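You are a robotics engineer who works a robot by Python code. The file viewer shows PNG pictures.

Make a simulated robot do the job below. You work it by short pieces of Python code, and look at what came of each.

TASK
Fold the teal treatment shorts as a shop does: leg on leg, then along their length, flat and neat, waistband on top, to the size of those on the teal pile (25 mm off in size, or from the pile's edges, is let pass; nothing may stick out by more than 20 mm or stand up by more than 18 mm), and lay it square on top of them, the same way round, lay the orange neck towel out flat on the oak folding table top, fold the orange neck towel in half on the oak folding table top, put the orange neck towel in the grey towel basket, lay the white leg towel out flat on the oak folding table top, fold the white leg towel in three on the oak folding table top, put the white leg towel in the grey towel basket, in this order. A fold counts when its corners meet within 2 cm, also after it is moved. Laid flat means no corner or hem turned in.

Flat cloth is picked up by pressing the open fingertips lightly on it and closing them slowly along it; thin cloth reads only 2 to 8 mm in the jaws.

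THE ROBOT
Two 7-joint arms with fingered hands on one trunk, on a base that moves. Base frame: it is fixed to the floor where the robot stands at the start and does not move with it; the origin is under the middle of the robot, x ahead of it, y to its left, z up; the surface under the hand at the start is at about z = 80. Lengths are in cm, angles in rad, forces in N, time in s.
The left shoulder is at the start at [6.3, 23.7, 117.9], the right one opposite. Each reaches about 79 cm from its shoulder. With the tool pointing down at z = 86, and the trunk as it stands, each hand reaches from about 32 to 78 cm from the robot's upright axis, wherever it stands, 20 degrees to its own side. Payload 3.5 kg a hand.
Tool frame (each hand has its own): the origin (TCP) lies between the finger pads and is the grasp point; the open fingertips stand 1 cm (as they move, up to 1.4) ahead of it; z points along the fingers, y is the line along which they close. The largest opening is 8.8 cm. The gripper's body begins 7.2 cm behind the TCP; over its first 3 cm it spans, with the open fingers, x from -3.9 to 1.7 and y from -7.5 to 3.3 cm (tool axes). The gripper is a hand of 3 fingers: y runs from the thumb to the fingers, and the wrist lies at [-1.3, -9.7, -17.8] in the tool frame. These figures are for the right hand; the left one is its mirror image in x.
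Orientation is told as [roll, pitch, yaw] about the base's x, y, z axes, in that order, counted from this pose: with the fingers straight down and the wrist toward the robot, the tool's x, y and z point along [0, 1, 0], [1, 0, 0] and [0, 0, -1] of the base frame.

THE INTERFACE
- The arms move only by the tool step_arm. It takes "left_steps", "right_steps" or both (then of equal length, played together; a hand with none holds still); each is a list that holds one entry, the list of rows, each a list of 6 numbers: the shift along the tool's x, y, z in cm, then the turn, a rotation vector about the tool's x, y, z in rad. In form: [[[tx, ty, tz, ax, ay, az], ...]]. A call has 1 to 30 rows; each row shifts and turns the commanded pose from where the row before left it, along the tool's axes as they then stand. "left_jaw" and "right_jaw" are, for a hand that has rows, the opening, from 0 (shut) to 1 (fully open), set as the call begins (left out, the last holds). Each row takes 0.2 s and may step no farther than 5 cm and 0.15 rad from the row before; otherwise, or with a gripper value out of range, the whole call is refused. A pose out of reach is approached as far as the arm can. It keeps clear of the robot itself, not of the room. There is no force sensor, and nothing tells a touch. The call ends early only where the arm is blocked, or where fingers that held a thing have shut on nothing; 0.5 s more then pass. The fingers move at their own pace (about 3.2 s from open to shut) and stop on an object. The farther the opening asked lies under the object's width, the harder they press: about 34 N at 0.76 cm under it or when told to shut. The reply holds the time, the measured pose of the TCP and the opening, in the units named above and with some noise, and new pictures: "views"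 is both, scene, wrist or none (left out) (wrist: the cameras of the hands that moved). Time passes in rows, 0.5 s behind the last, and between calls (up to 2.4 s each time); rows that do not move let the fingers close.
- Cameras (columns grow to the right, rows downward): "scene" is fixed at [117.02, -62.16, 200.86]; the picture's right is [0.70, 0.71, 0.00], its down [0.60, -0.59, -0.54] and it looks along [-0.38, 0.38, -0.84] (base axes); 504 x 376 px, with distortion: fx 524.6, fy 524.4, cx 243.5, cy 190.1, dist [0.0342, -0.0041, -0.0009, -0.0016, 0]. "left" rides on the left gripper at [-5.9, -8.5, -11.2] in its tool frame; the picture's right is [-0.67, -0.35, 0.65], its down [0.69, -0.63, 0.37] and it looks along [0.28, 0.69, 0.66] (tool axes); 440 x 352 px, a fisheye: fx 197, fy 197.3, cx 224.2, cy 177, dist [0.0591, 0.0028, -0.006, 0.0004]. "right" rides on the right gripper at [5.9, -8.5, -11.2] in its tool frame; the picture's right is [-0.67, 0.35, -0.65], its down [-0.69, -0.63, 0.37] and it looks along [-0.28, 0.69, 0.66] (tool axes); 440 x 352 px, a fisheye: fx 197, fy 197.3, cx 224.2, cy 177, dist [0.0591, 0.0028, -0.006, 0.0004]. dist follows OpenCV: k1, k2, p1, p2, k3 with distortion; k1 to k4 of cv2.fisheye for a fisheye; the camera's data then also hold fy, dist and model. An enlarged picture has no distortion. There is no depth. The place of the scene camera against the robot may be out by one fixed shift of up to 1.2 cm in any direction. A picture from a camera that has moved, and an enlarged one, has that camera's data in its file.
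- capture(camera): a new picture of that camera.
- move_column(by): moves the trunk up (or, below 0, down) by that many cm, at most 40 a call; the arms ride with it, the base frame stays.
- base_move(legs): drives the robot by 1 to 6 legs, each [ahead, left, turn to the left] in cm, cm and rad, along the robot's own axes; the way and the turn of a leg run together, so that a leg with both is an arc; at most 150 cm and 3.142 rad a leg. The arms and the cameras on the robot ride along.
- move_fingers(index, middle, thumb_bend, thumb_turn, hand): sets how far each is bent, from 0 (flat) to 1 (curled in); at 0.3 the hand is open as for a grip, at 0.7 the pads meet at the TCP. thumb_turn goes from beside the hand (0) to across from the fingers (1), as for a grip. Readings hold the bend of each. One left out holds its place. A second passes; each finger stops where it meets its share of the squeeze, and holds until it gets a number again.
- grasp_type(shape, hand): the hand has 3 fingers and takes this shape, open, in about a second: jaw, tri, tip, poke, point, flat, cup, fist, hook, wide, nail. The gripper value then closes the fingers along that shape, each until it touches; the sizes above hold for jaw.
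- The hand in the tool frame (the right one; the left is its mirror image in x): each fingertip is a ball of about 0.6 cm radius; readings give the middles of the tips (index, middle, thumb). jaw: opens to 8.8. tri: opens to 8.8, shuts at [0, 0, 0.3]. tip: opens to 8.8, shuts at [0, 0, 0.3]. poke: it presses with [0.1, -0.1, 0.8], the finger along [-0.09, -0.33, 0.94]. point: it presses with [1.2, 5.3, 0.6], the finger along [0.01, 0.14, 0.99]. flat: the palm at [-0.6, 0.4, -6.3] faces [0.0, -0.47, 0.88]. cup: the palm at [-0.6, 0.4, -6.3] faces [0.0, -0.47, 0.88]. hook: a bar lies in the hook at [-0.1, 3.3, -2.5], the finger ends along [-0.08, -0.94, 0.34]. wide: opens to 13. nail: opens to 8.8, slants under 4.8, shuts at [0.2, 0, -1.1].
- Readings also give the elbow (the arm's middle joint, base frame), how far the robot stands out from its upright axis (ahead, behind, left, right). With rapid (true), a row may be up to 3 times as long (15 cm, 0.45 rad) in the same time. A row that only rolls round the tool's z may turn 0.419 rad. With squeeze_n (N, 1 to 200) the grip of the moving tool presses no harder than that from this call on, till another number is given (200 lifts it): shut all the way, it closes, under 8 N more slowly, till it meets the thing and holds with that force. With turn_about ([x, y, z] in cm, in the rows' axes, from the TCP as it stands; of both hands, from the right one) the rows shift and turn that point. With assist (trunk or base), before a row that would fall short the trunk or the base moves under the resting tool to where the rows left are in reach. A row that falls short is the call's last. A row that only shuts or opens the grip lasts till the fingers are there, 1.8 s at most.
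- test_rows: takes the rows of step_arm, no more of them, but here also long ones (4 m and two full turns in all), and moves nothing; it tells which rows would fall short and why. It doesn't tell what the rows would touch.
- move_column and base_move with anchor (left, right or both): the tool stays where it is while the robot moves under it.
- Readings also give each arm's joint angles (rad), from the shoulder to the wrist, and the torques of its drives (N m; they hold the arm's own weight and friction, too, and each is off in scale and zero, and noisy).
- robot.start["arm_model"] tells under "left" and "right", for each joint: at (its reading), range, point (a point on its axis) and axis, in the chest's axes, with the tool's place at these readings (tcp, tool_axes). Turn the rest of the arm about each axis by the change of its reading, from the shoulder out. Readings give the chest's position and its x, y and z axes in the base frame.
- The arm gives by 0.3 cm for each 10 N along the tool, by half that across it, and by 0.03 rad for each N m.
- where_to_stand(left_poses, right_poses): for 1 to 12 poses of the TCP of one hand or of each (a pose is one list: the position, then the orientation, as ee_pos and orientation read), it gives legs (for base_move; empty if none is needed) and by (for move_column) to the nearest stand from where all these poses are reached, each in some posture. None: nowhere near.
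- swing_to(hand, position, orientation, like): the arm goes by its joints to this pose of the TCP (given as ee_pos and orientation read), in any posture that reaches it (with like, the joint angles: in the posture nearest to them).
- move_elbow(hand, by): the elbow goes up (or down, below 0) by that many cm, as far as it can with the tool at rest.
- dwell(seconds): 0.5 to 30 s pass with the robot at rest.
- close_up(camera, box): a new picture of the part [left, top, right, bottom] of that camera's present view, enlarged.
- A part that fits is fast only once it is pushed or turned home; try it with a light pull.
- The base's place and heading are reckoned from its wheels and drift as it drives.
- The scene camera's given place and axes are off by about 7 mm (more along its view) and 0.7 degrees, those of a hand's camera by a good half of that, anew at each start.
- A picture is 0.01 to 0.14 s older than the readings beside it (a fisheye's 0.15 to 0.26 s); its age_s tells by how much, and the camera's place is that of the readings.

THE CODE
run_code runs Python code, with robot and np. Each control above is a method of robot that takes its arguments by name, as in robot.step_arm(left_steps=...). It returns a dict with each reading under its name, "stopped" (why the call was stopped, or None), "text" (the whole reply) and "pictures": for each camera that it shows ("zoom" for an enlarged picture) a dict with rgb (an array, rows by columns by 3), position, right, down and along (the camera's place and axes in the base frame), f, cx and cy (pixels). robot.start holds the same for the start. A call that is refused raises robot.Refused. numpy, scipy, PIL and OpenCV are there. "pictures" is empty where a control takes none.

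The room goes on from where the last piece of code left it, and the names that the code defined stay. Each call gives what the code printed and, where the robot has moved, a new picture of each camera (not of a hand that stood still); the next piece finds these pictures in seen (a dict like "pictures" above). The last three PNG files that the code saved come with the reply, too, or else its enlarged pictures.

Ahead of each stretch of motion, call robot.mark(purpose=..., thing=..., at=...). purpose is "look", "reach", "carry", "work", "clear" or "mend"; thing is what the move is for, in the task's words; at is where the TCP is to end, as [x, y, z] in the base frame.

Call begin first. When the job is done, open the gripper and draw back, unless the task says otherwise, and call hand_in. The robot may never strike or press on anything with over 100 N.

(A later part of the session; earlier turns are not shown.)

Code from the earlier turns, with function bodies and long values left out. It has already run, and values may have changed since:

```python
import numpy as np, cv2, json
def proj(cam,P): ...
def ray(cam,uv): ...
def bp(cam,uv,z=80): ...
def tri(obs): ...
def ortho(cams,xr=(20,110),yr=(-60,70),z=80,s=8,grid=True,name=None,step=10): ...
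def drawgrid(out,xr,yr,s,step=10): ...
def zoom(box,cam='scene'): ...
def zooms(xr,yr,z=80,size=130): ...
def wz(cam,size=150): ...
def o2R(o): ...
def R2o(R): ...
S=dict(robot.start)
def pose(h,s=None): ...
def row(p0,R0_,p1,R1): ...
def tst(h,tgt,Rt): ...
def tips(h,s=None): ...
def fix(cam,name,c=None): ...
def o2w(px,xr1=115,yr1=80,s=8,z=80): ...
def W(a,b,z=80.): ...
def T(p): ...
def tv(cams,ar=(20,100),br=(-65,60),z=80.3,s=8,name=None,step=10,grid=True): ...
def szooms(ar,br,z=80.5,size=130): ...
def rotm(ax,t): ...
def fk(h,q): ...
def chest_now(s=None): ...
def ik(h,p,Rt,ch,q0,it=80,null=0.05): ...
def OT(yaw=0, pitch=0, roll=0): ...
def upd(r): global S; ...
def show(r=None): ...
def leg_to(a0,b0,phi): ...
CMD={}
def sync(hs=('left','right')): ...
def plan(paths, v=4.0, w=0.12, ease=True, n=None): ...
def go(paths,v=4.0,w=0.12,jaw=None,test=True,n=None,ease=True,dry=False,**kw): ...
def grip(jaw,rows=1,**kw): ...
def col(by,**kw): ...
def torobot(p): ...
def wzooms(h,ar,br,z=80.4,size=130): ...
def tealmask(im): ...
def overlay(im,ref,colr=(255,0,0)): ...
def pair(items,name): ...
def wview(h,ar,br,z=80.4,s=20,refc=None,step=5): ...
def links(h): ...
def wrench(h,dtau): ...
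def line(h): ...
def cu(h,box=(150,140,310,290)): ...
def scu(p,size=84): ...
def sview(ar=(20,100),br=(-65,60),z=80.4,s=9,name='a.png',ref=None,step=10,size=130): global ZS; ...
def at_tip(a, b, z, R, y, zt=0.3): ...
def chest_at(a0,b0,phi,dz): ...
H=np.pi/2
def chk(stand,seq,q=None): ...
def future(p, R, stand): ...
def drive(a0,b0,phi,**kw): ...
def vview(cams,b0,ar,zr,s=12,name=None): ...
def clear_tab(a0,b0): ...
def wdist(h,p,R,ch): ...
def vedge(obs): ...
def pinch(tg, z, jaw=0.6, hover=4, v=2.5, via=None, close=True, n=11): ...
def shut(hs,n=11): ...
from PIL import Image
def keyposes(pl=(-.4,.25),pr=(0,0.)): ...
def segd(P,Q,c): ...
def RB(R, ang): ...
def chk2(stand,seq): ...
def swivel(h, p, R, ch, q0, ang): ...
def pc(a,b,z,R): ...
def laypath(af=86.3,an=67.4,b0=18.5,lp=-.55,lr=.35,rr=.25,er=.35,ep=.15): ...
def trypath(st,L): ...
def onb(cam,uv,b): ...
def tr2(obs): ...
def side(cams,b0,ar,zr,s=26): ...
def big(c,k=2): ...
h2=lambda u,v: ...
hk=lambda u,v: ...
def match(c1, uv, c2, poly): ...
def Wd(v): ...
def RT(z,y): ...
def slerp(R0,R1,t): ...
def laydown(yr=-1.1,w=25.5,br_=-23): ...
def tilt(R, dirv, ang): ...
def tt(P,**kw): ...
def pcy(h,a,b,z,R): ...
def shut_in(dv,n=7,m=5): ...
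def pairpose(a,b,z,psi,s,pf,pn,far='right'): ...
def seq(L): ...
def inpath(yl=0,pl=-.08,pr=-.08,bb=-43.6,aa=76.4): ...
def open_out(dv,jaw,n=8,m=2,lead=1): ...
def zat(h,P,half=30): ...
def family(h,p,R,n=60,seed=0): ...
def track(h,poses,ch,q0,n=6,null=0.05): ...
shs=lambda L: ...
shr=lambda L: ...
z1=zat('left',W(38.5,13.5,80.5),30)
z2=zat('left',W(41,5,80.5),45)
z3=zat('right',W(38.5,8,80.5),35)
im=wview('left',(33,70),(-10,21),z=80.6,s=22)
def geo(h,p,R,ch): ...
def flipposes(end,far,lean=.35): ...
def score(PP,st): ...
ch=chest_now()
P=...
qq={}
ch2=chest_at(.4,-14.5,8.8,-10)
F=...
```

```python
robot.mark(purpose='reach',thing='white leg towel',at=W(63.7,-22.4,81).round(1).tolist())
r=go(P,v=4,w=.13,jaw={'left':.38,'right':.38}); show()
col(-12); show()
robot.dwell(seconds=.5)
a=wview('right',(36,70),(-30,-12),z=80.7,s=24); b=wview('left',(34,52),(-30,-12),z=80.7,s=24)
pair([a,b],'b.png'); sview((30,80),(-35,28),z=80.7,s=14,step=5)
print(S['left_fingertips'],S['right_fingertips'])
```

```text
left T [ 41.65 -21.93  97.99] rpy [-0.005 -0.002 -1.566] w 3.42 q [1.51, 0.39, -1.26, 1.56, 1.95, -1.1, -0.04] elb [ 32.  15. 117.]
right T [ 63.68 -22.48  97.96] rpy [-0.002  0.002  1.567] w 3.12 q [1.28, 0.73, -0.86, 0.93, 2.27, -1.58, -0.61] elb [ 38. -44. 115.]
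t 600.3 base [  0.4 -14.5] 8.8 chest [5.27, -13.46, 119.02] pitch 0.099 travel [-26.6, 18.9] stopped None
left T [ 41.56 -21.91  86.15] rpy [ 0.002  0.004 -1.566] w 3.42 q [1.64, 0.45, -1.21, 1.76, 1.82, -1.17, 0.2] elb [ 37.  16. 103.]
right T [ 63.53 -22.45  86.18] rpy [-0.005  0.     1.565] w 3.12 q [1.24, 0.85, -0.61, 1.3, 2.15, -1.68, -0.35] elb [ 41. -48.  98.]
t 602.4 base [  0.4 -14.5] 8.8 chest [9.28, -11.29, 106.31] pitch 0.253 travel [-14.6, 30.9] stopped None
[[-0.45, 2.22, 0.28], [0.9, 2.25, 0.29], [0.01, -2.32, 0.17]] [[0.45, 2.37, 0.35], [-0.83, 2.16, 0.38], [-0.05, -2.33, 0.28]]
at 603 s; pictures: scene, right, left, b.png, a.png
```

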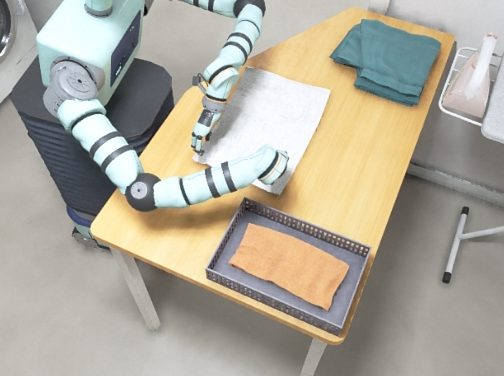

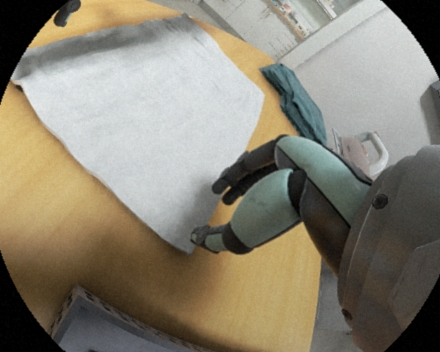

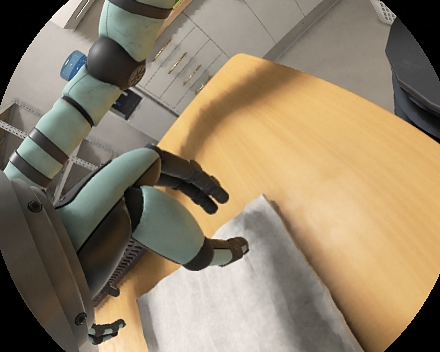

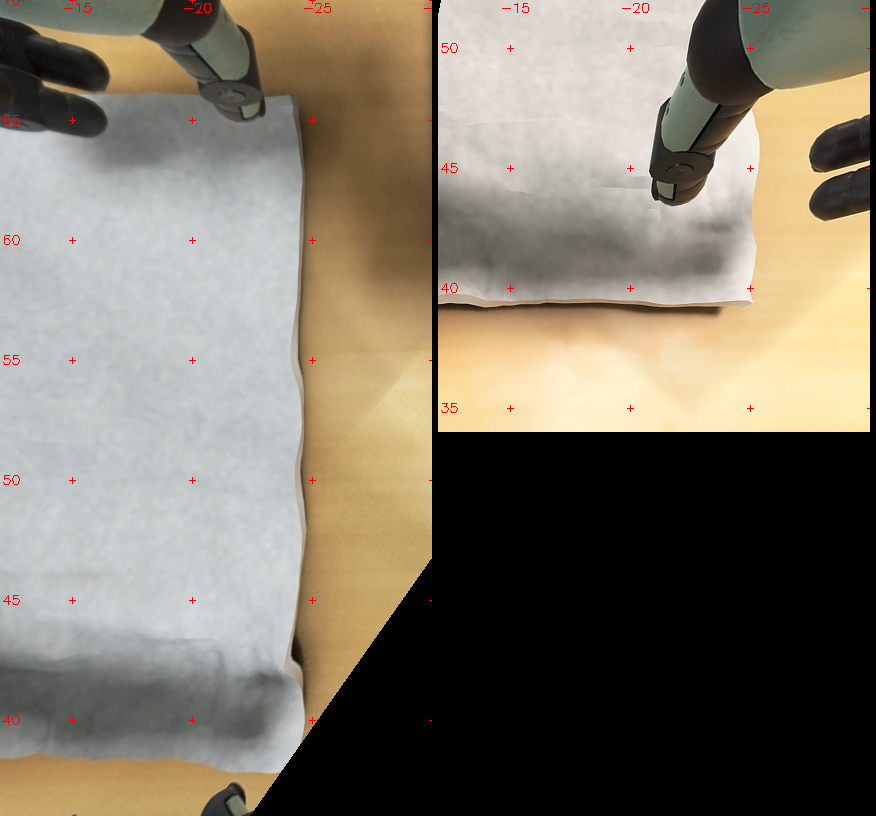

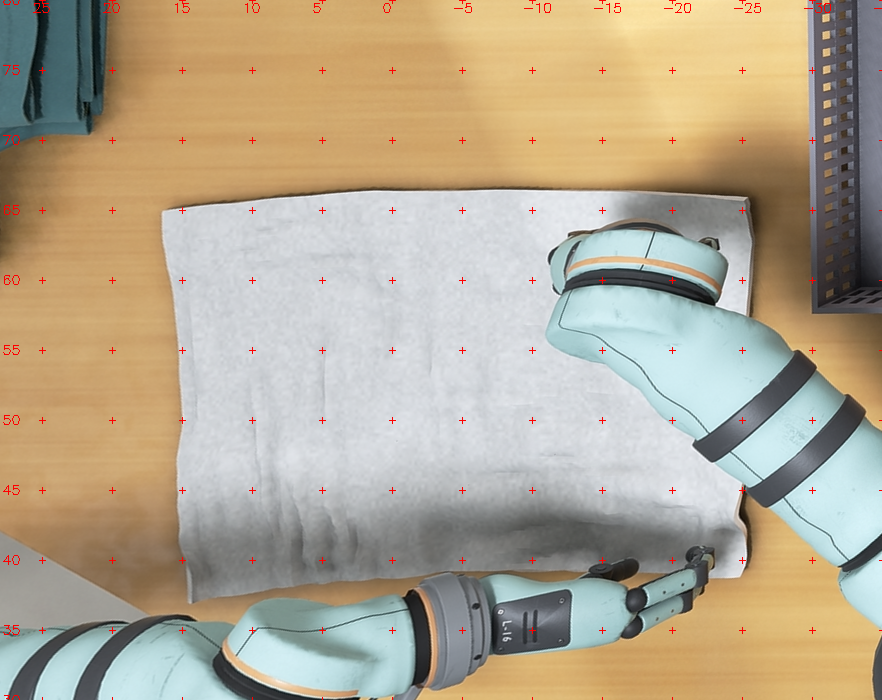

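```python
Rr=OT(H,-.04); Rl=OT(-H,0)
go({'right':[(W(63.55,-22.05,82.0),Rr)],'left':[(W(41.3,-22.25,82.0),Rl)]},v=1.6)
go({'right':[(W(63.55,-22.05,81.0),Rr)],'left':[(W(41.3,-22.25,80.95),Rl)]},v=.6,test=False)
for h in ('right','left'): print(line(h))
pair([cu('right',(160,150,290,280)),cu('left',(150,150,280,280))],'b.png')
```

```text
r z 81.24 dz 0.24 a 63.59 b -22.01 tq [10.75, 5.14, 2.41, 0.78, -0.25, -0.13, -0.04] tipz [80.99 80.98 81.  ]
l z 81.20 dz 0.25 a 41.32 b -22.33 tq [9.93, 1.73, 2.04, 0.78, 0.0, -0.74, 0.1] tipz [80.93 80.93 80.84]
at 605 s; pictures: scene, right, left, b.png
```

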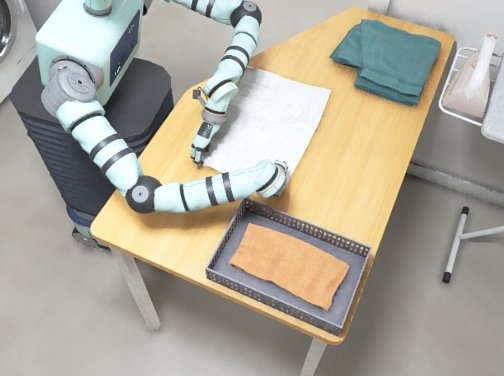

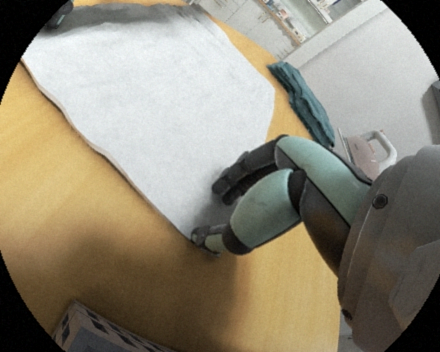

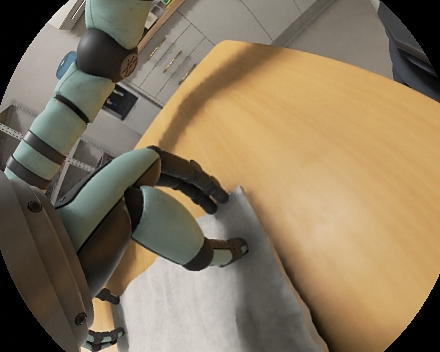

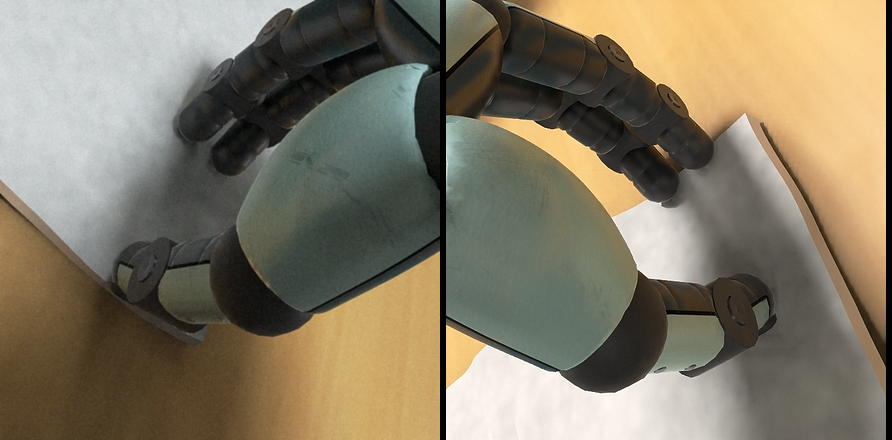

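```python
shut_in({'right':(0,1.4,.04),'left':(0,1.4,.04)},n=6,m=4)
pair([cu('right',(160,150,290,280)),cu('left',(150,150,280,280))],'b.png')
```

```text
r z 81.27 dz 0.23 a 63.59 b -20.68 tq [11.22, 5.41, 3.27, 1.66, -0.15, 0.03, -0.06] tipz [81.03 80.9  80.92] 0.0 [[0.47, 0.23, 0.25], [-0.93, 0.41, 0.39], [-0.05, -1.03, 0.31]]
l z 81.26 dz 0.27 a 41.30 b -20.91 tq [9.71, 2.75, 2.45, 0.78, -0.28, -0.76, 0.03] tipz [80.83 80.87 81.05] 0.0 [[-0.51, 0.44, 0.43], [1.0, 0.39, 0.39], [0.12, -0.87, 0.21]]
at 608 s; pictures: scene, right, left, b.png
```

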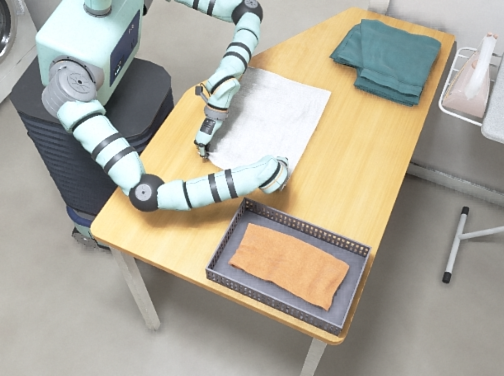

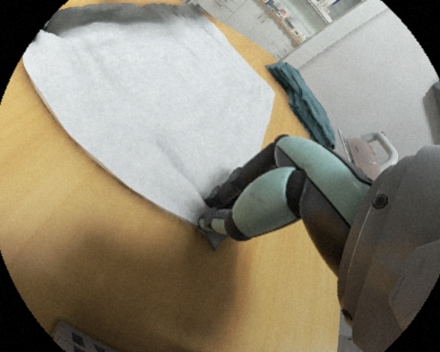

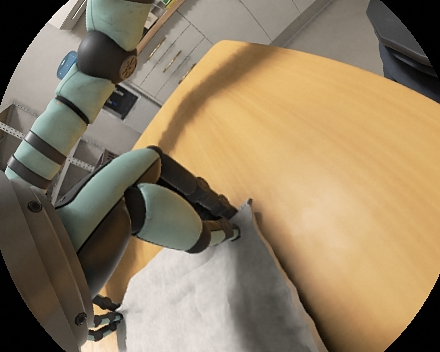

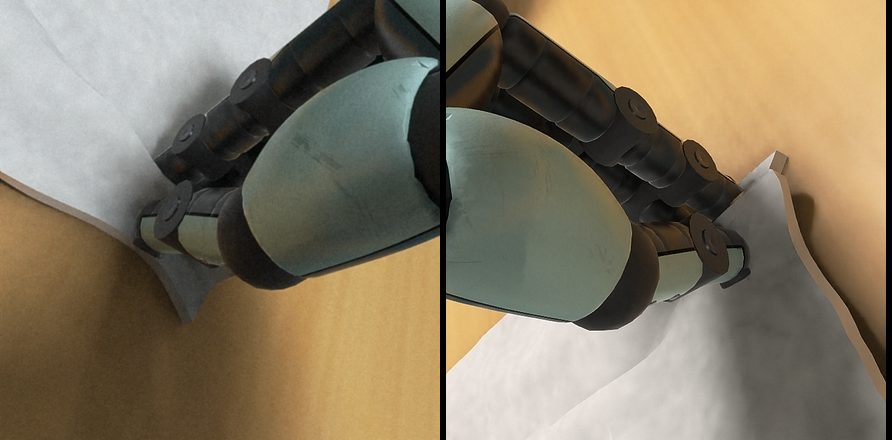

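```python
robot.mark(purpose='work',thing='white leg towel',at=W(63.9,-2,82.6).round(1).tolist())
go({'right':[(W(63.6,-20.2,84),Rr)],'left':[(W(41.3,-20.4,84),Rl)]},v=1.0)
for h in ('right','left'): print(line(h),S[h+'_fingertips'])
pair([big(zoom((160,150,290,280),'right'),1.7),big(zoom((150,150,280,280),'left'),1.7)],'b.png')
```

```text
r z 83.89 dz -0.11 a 63.70 b -20.23 tq [15.44, 7.36, 5.58, 2.48, 0.22, 0.17, 0.04] tipz [83.65 83.51 83.54] [[0.47, 0.23, 0.25], [-0.93, 0.41, 0.39], [-0.05, -1.03, 0.31]]
l z 83.91 dz -0.09 a 41.38 b -20.40 tq [13.04, 1.81, 6.12, 1.31, 0.0, 0.14, 0.09] tipz [83.51 83.52 83.7 ] [[-0.61, 0.26, 0.4], [1.0, 0.39, 0.39], [0.12, -0.87, 0.21]]
at 609 s; pictures: scene, right, left, b.png
```

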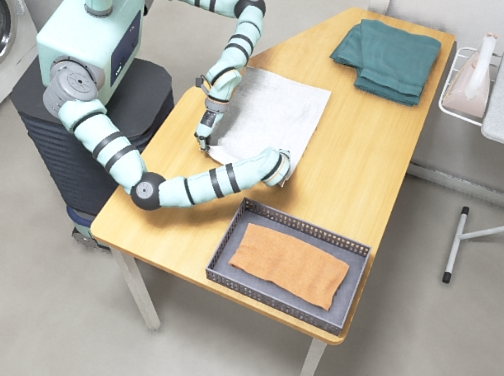

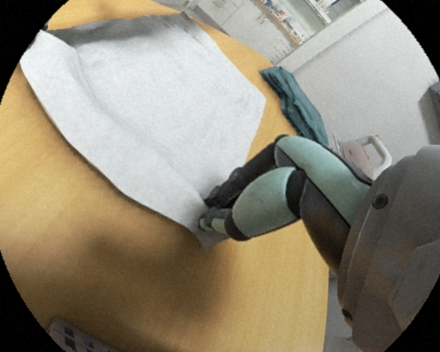

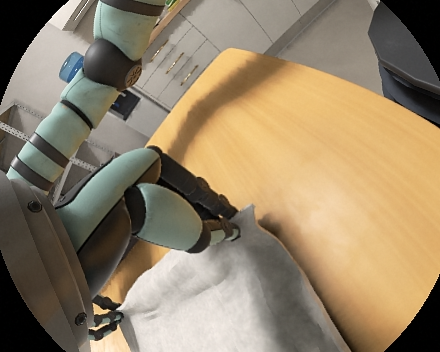

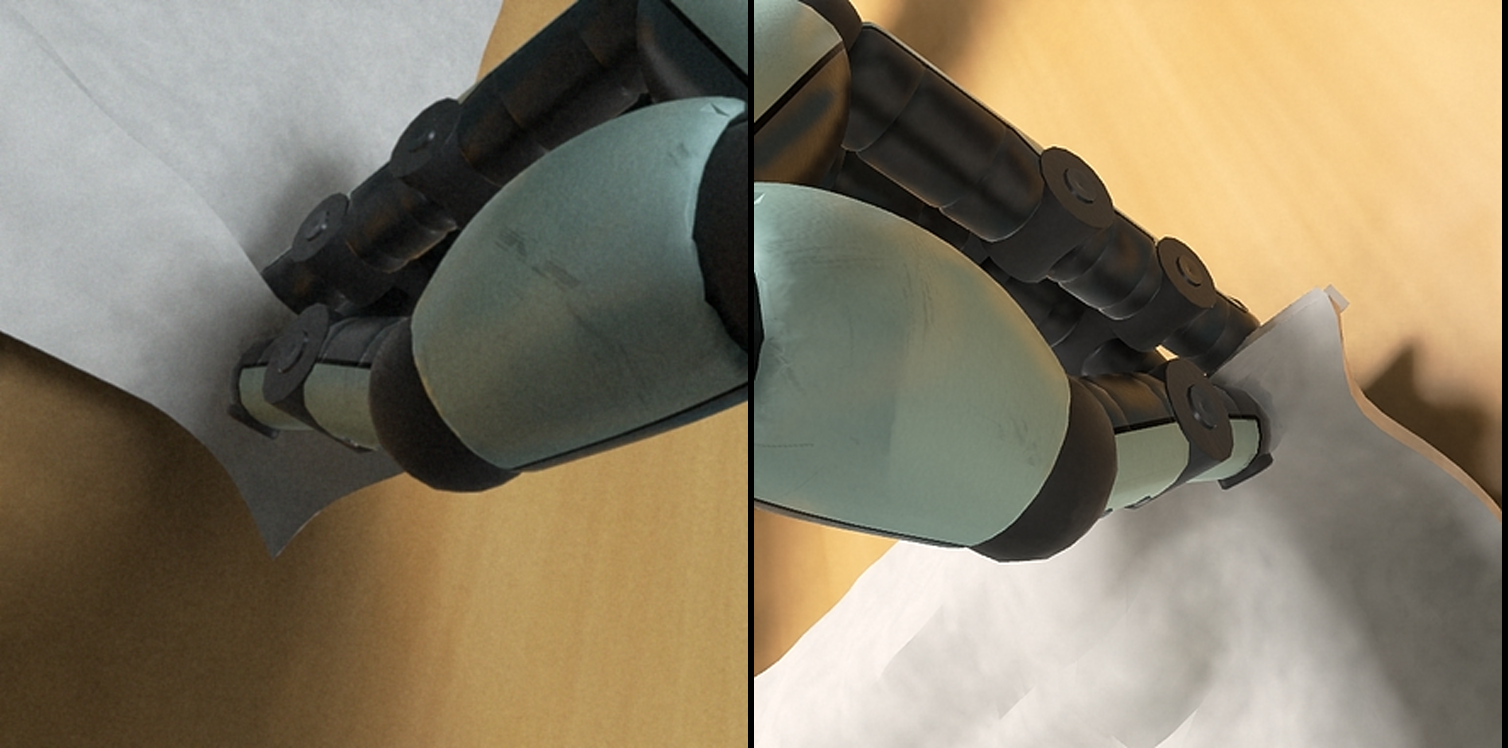

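```python
P={'right':[(W(63.75,-17.3,87.3),OT(H,0)),(W(63.85,-11,88.8),OT(H,.04)),(W(63.95,-5,86.3),OT(H,.08)),(W(64.0,-2.6,83.2),OT(H,.1))],
   'left':[(W(41.25,-17.8,87.3),OT(-H,-.06)),(W(41.25,-11.6,88.8),OT(-H,-.15)),(W(41.25,-5.6,86.3),OT(-H,-.24)),(W(41.25,-3.2,83.2),OT(-H,-.3))]}
print(tt(P,v=2))
go(P,v=2); show()
sview((30,80),(-35,28),z=81.2,s=14,step=5)
pair([big(zoom((100,60,320,280),'right'),1.7),big(zoom((120,130,340,350),'left'),1.7)],'b.png')
```

```text
[]
left T [41.37 -3.25 82.97] rpy [-0.007 -0.304 -1.575] w 0.0 q [1.07, 0.98, -0.89, 1.99, 2.15, -1.06, -0.52] elb [24. 33. 96.]
right T [64.06 -2.61 82.99] rpy [0.002 0.1   1.576] w 0.0 q [1.55, 0.32, -0.79, 0.76, 1.88, -1.54, -0.36] elb [ 43. -29. 100.]
t 612.6 base [  0.4 -14.5] 8.8 chest [9.28, -11.1, 106.3] pitch 0.255 travel [-14.6, 30.9] stopped None
at 613 s; pictures: scene, right, left, a.png, b.png
```

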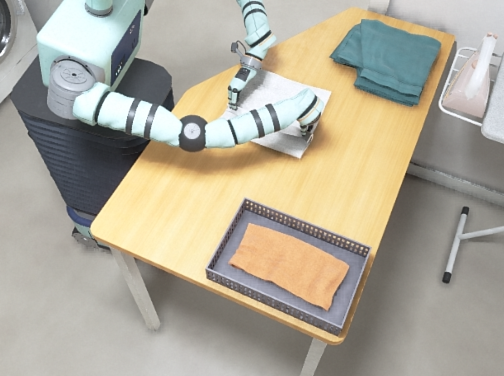

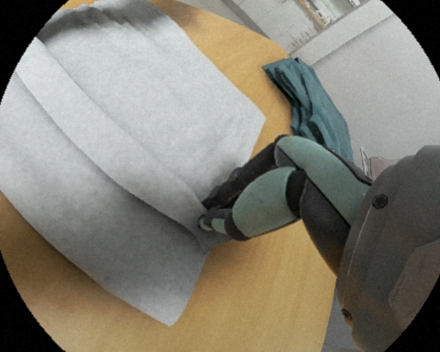

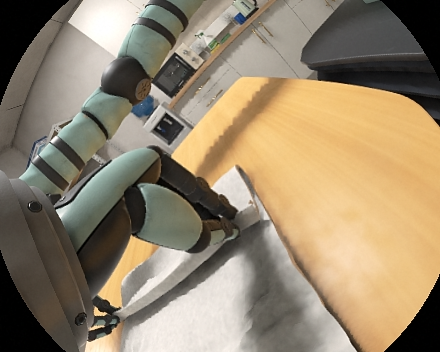

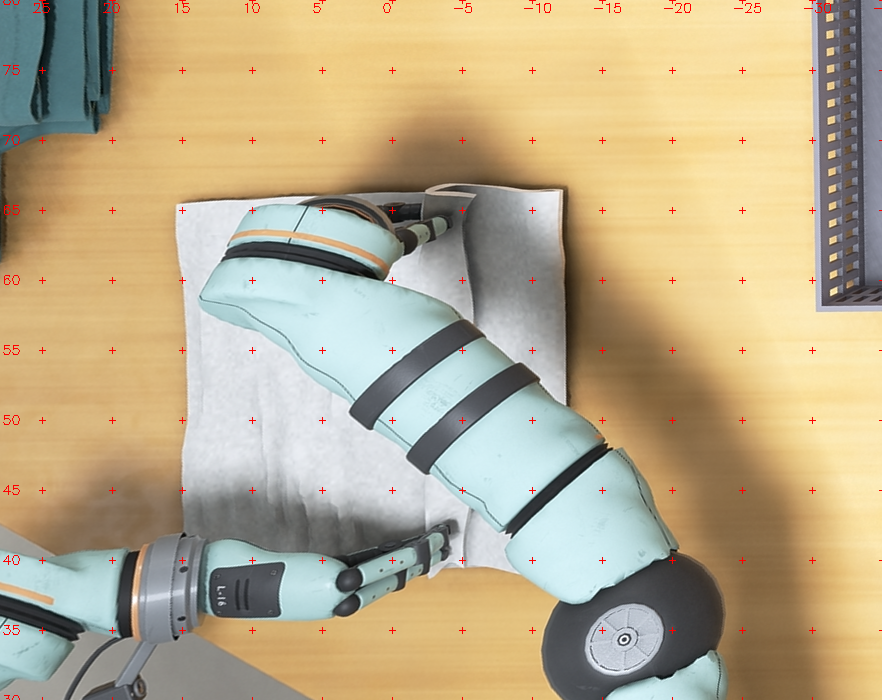

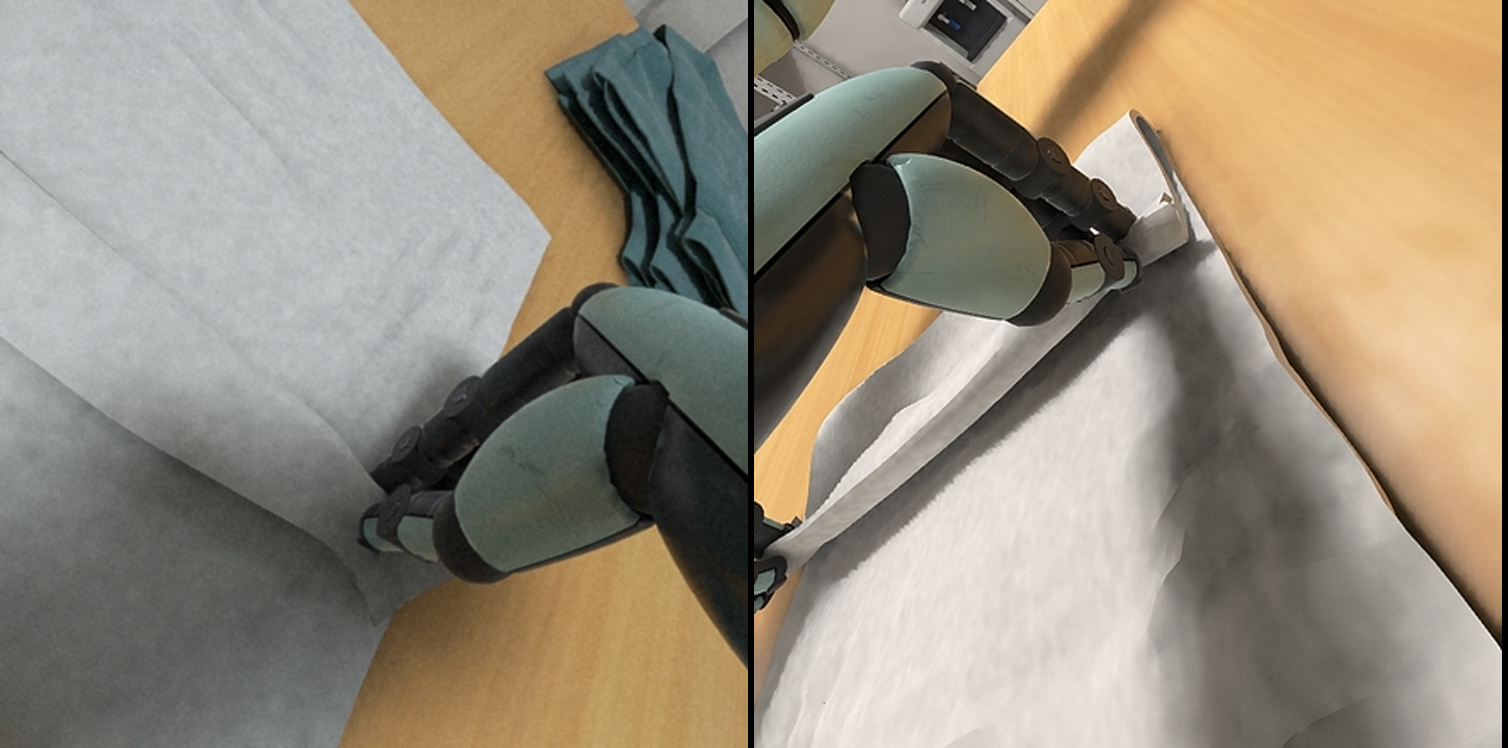

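```python
a=wview('right',(38,70),(-16,20),z=80.8,s=22); b=wview('left',(34,56),(-16,12),z=80.8,s=22)
pair([a,b],'b.png'); sview((33,72),(-18,20),z=80.8,s=24,step=5,size=90)
pair([big(zat('left',W(39,-8,81),28),1.7),big(zoom([285,120,325,165]),1.7)],'c.png')
```

```text
at 613 s; pictures: b.png, a.png, c.png
```

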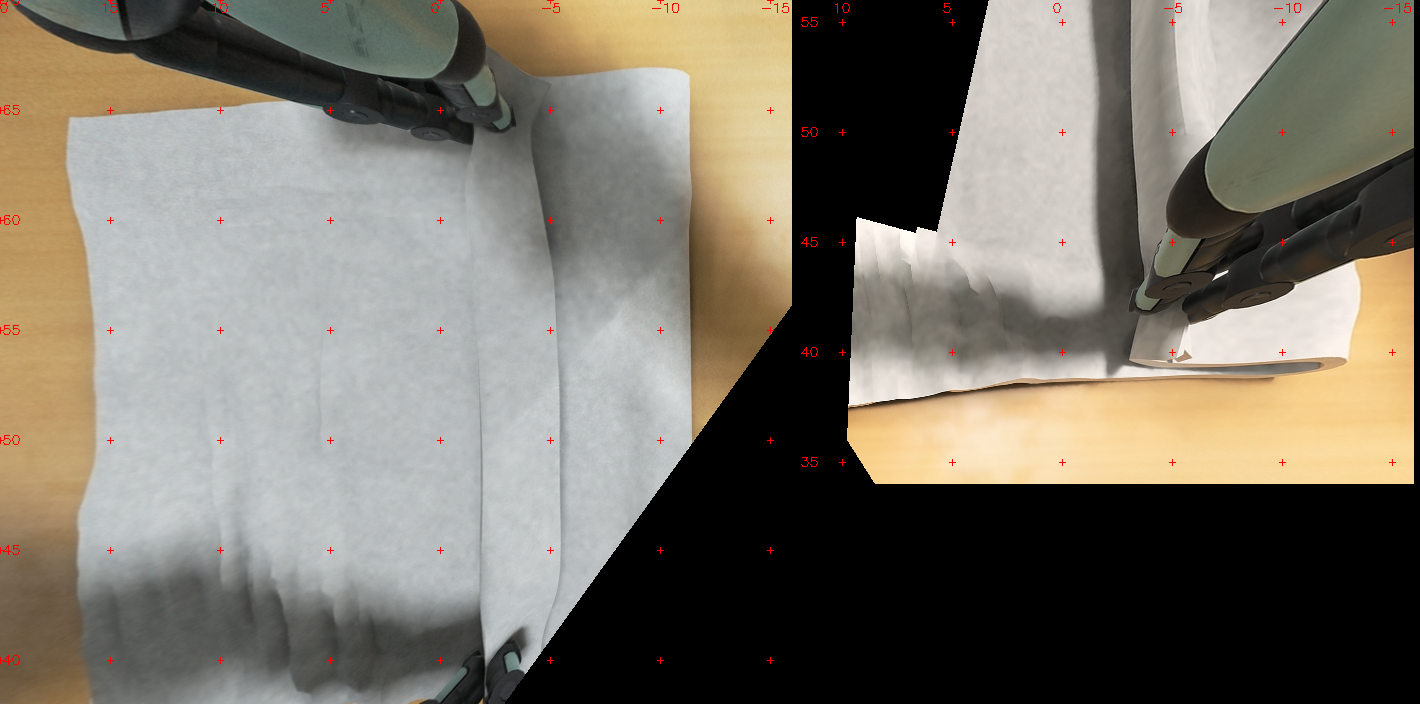

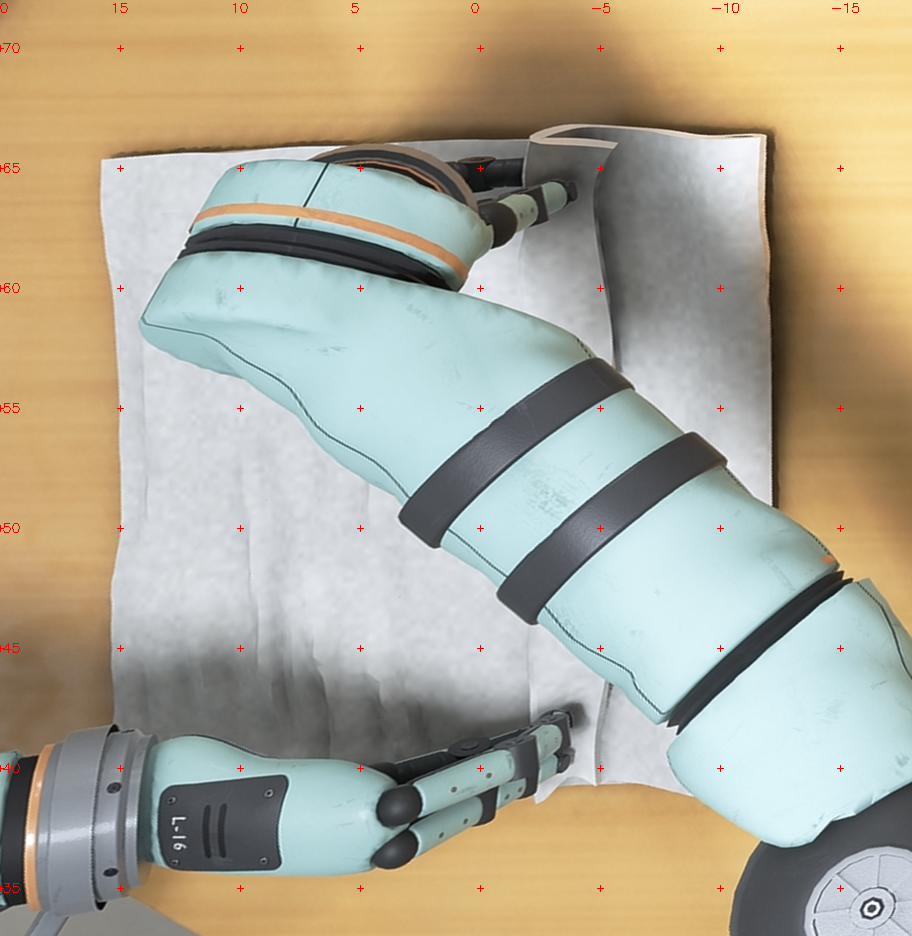

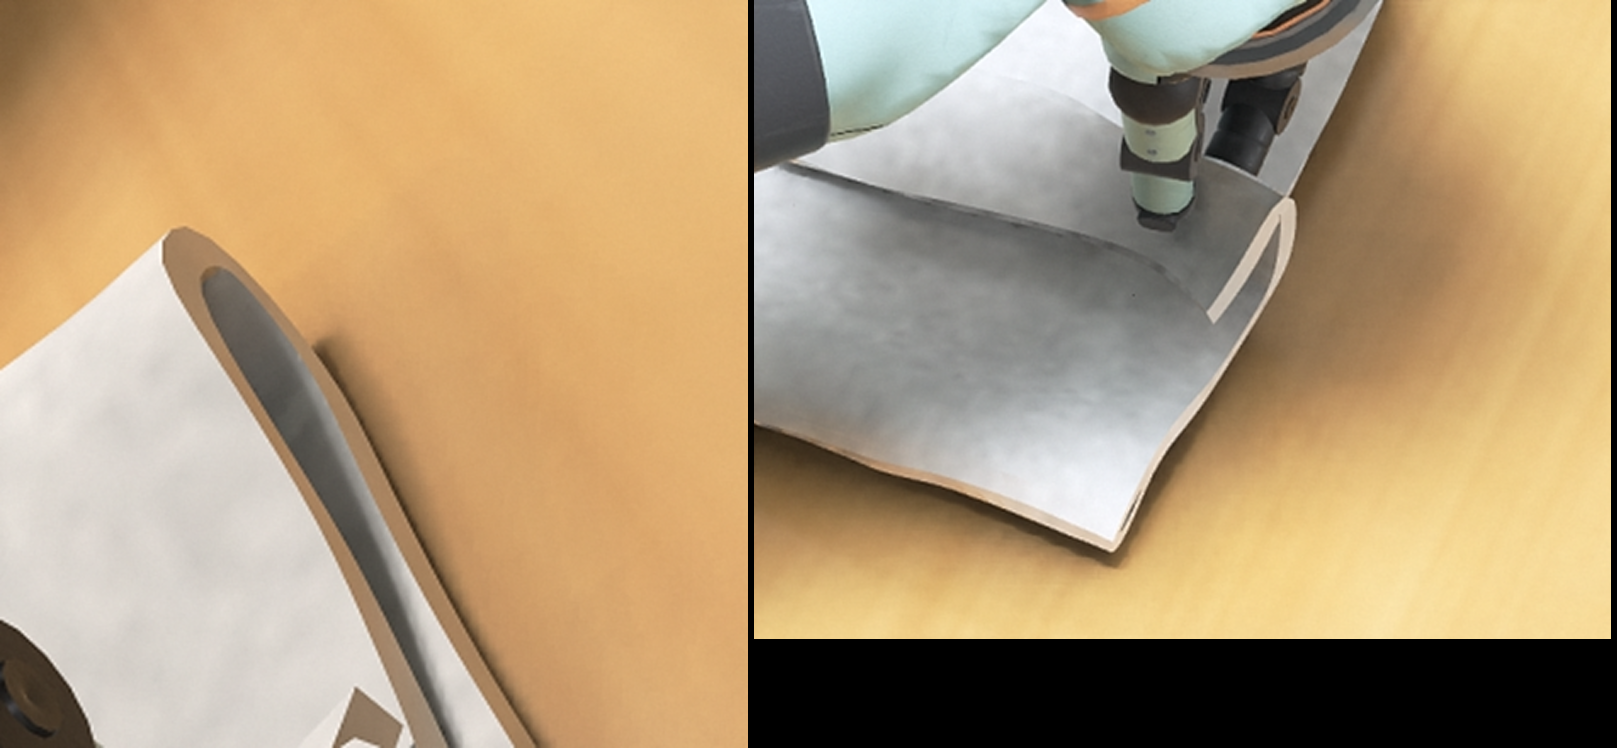

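```python
go({'right':[(W(63.6,-2.2,82.8),OT(H,.1))],'left':[(W(40.95,-2.85,82.9),OT(-H,-.3))]},v=.6,test=False)
robot.mark(purpose='clear',thing='white leg towel',at=W(63.6,-1,88).round(1).tolist())
open_out({'right':(0,0,1.6),'left':(0,0,1.8)},.6,n=8,m=2,lead=2)
pair([big(zoom((100,60,320,280),'right'),1.5),big(zoom((120,130,340,350),'left'),1.5),big(zoom([275,110,330,165]),1.5)],'b.png')
```

```text
r z 84.25 dz -0.15 a 63.66 b -2.17 tq [17.32, 5.0, 4.22, 2.58, 0.14, 0.2, 0.0] tipz [83.58 83.56 84.3 ] 5.43 [array([63.2,  1.1, 83.6]), array([64.5,  0.9, 83.6]), array([63.7, -5.5, 84.3])]
l z 84.45 dz -0.25 a 41.09 b -2.90 tq [10.4, 5.27, 5.8, 2.22, 0.23, 0.18, 0.08] tipz [85.12 85.12 83.17] 5.21 [array([40.6, -6.1, 85.1]), array([42. , -6.1, 85.1]), array([41.1,  0.2, 83.2])]
at 617 s; pictures: scene, right, left
```

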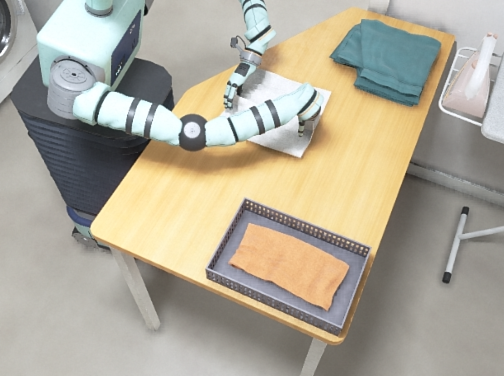

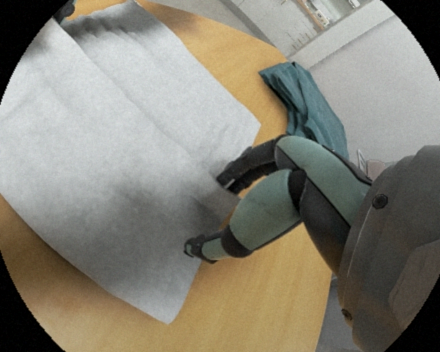

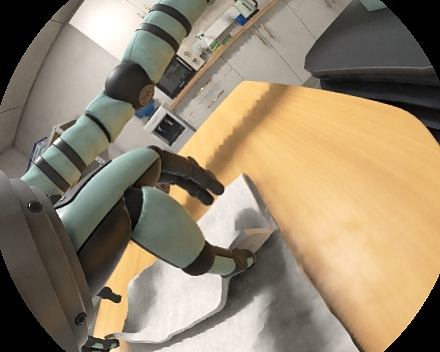

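```python
P={'right':[(W(63.6,-.7,85.6),OT(H,0)),(W(63.3,-.4,89),OT(H,-.02))],'left':[(W(40.9,-1.2,85.8),OT(-H,-.2)),(W(40.3,-.9,89),OT(-H,0))]}
print(tt(P,v=1.5))
go(P,v=1.5); show(); robot.dwell(seconds=.5)
a=wview('right',(38,70),(-16,20),z=81.2,s=22); b=wview('left',(34,56),(-16,12),z=81.2,s=22)
pair([a,b],'b.png'); sview((33,72),(-18,20),z=81.2,s=24,step=5,size=90)
```

```text
[]
left T [40.4  -0.91 88.81] rpy [ 0.002 -0.005 -1.575] w 5.21 q [1.39, 1.08, -0.99, 2.1, 2.17, -1.28, -0.14] elb [ 27.  33. 104.]
right T [63.34 -0.39 88.87] rpy [ 0.005 -0.017  1.576] w 5.43 q [1.59, 0.34, -0.72, 0.85, 1.94, -1.56, -0.28] elb [ 44. -30. 102.]
t 618.2 base [  0.4 -14.5] 8.8 chest [9.27, -11.09, 106.3] pitch 0.255 travel [-14.6, 30.9] stopped None
at 619 s; pictures: scene, right, left, b.png, a.png
```

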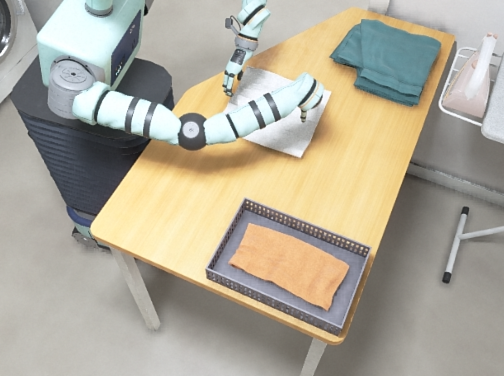

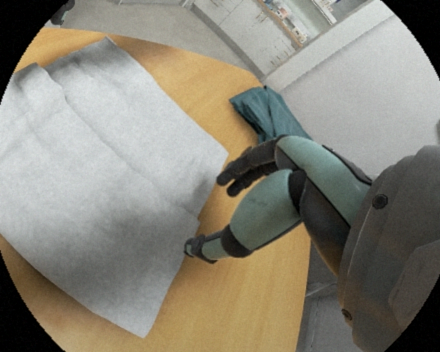

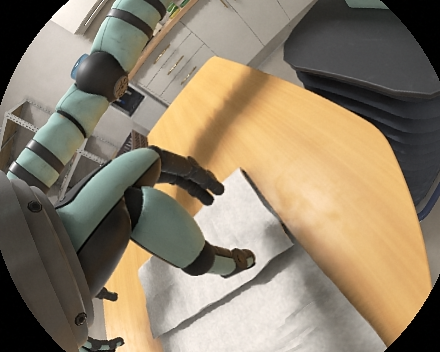

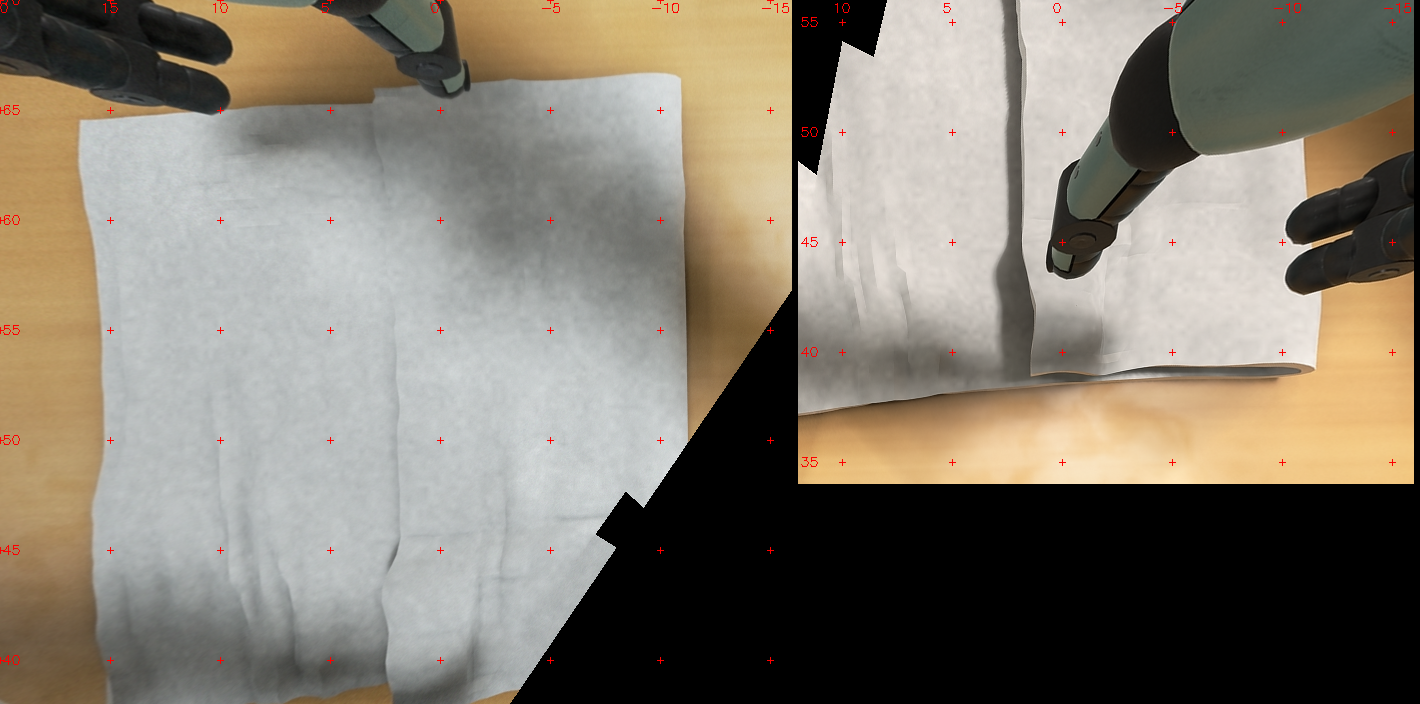

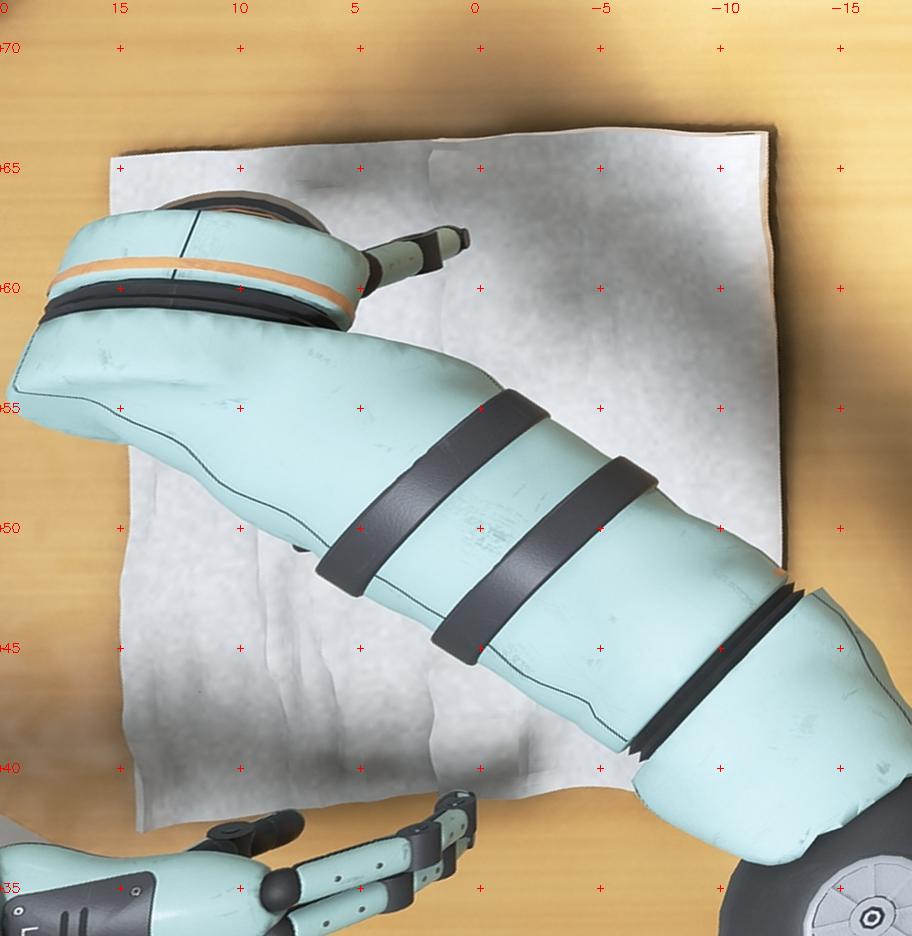

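```python
robot.mark(purpose='reach',thing='white leg towel',at=W(63,14,81).round(1).tolist())
drive(0.6,0.3,8.8); show(); robot.dwell(seconds=.5)
a=wview('right',(35,70),(0,24),z=80.7,s=24); b=wview('left',(33,56),(-14,22),z=80.7,s=24)
pair([a,b],'b.png'); sview((33,72),(-18,20),z=81.0,s=24,step=5,size=90)
```

```text
left T [40.57 14.04 88.74] rpy [-0.    -0.009 -1.571] w 5.21 q [1.39, 1.08, -0.99, 2.1, 2.17, -1.28, -0.14] elb [ 27.  48. 104.]
right T [63.44 14.67 88.84] rpy [ 0.005 -0.014  1.579] w 5.43 q [1.59, 0.34, -0.72, 0.85, 1.94, -1.56, -0.28] elb [ 44. -15. 102.]
t 620.5 base [0.6 0.2] 9.2 chest [4.45, 3.04, 106.3] pitch 0.255 travel [-14.6, 30.8] stopped None
at 621 s; pictures: scene, right, left, b.png, a.png
```

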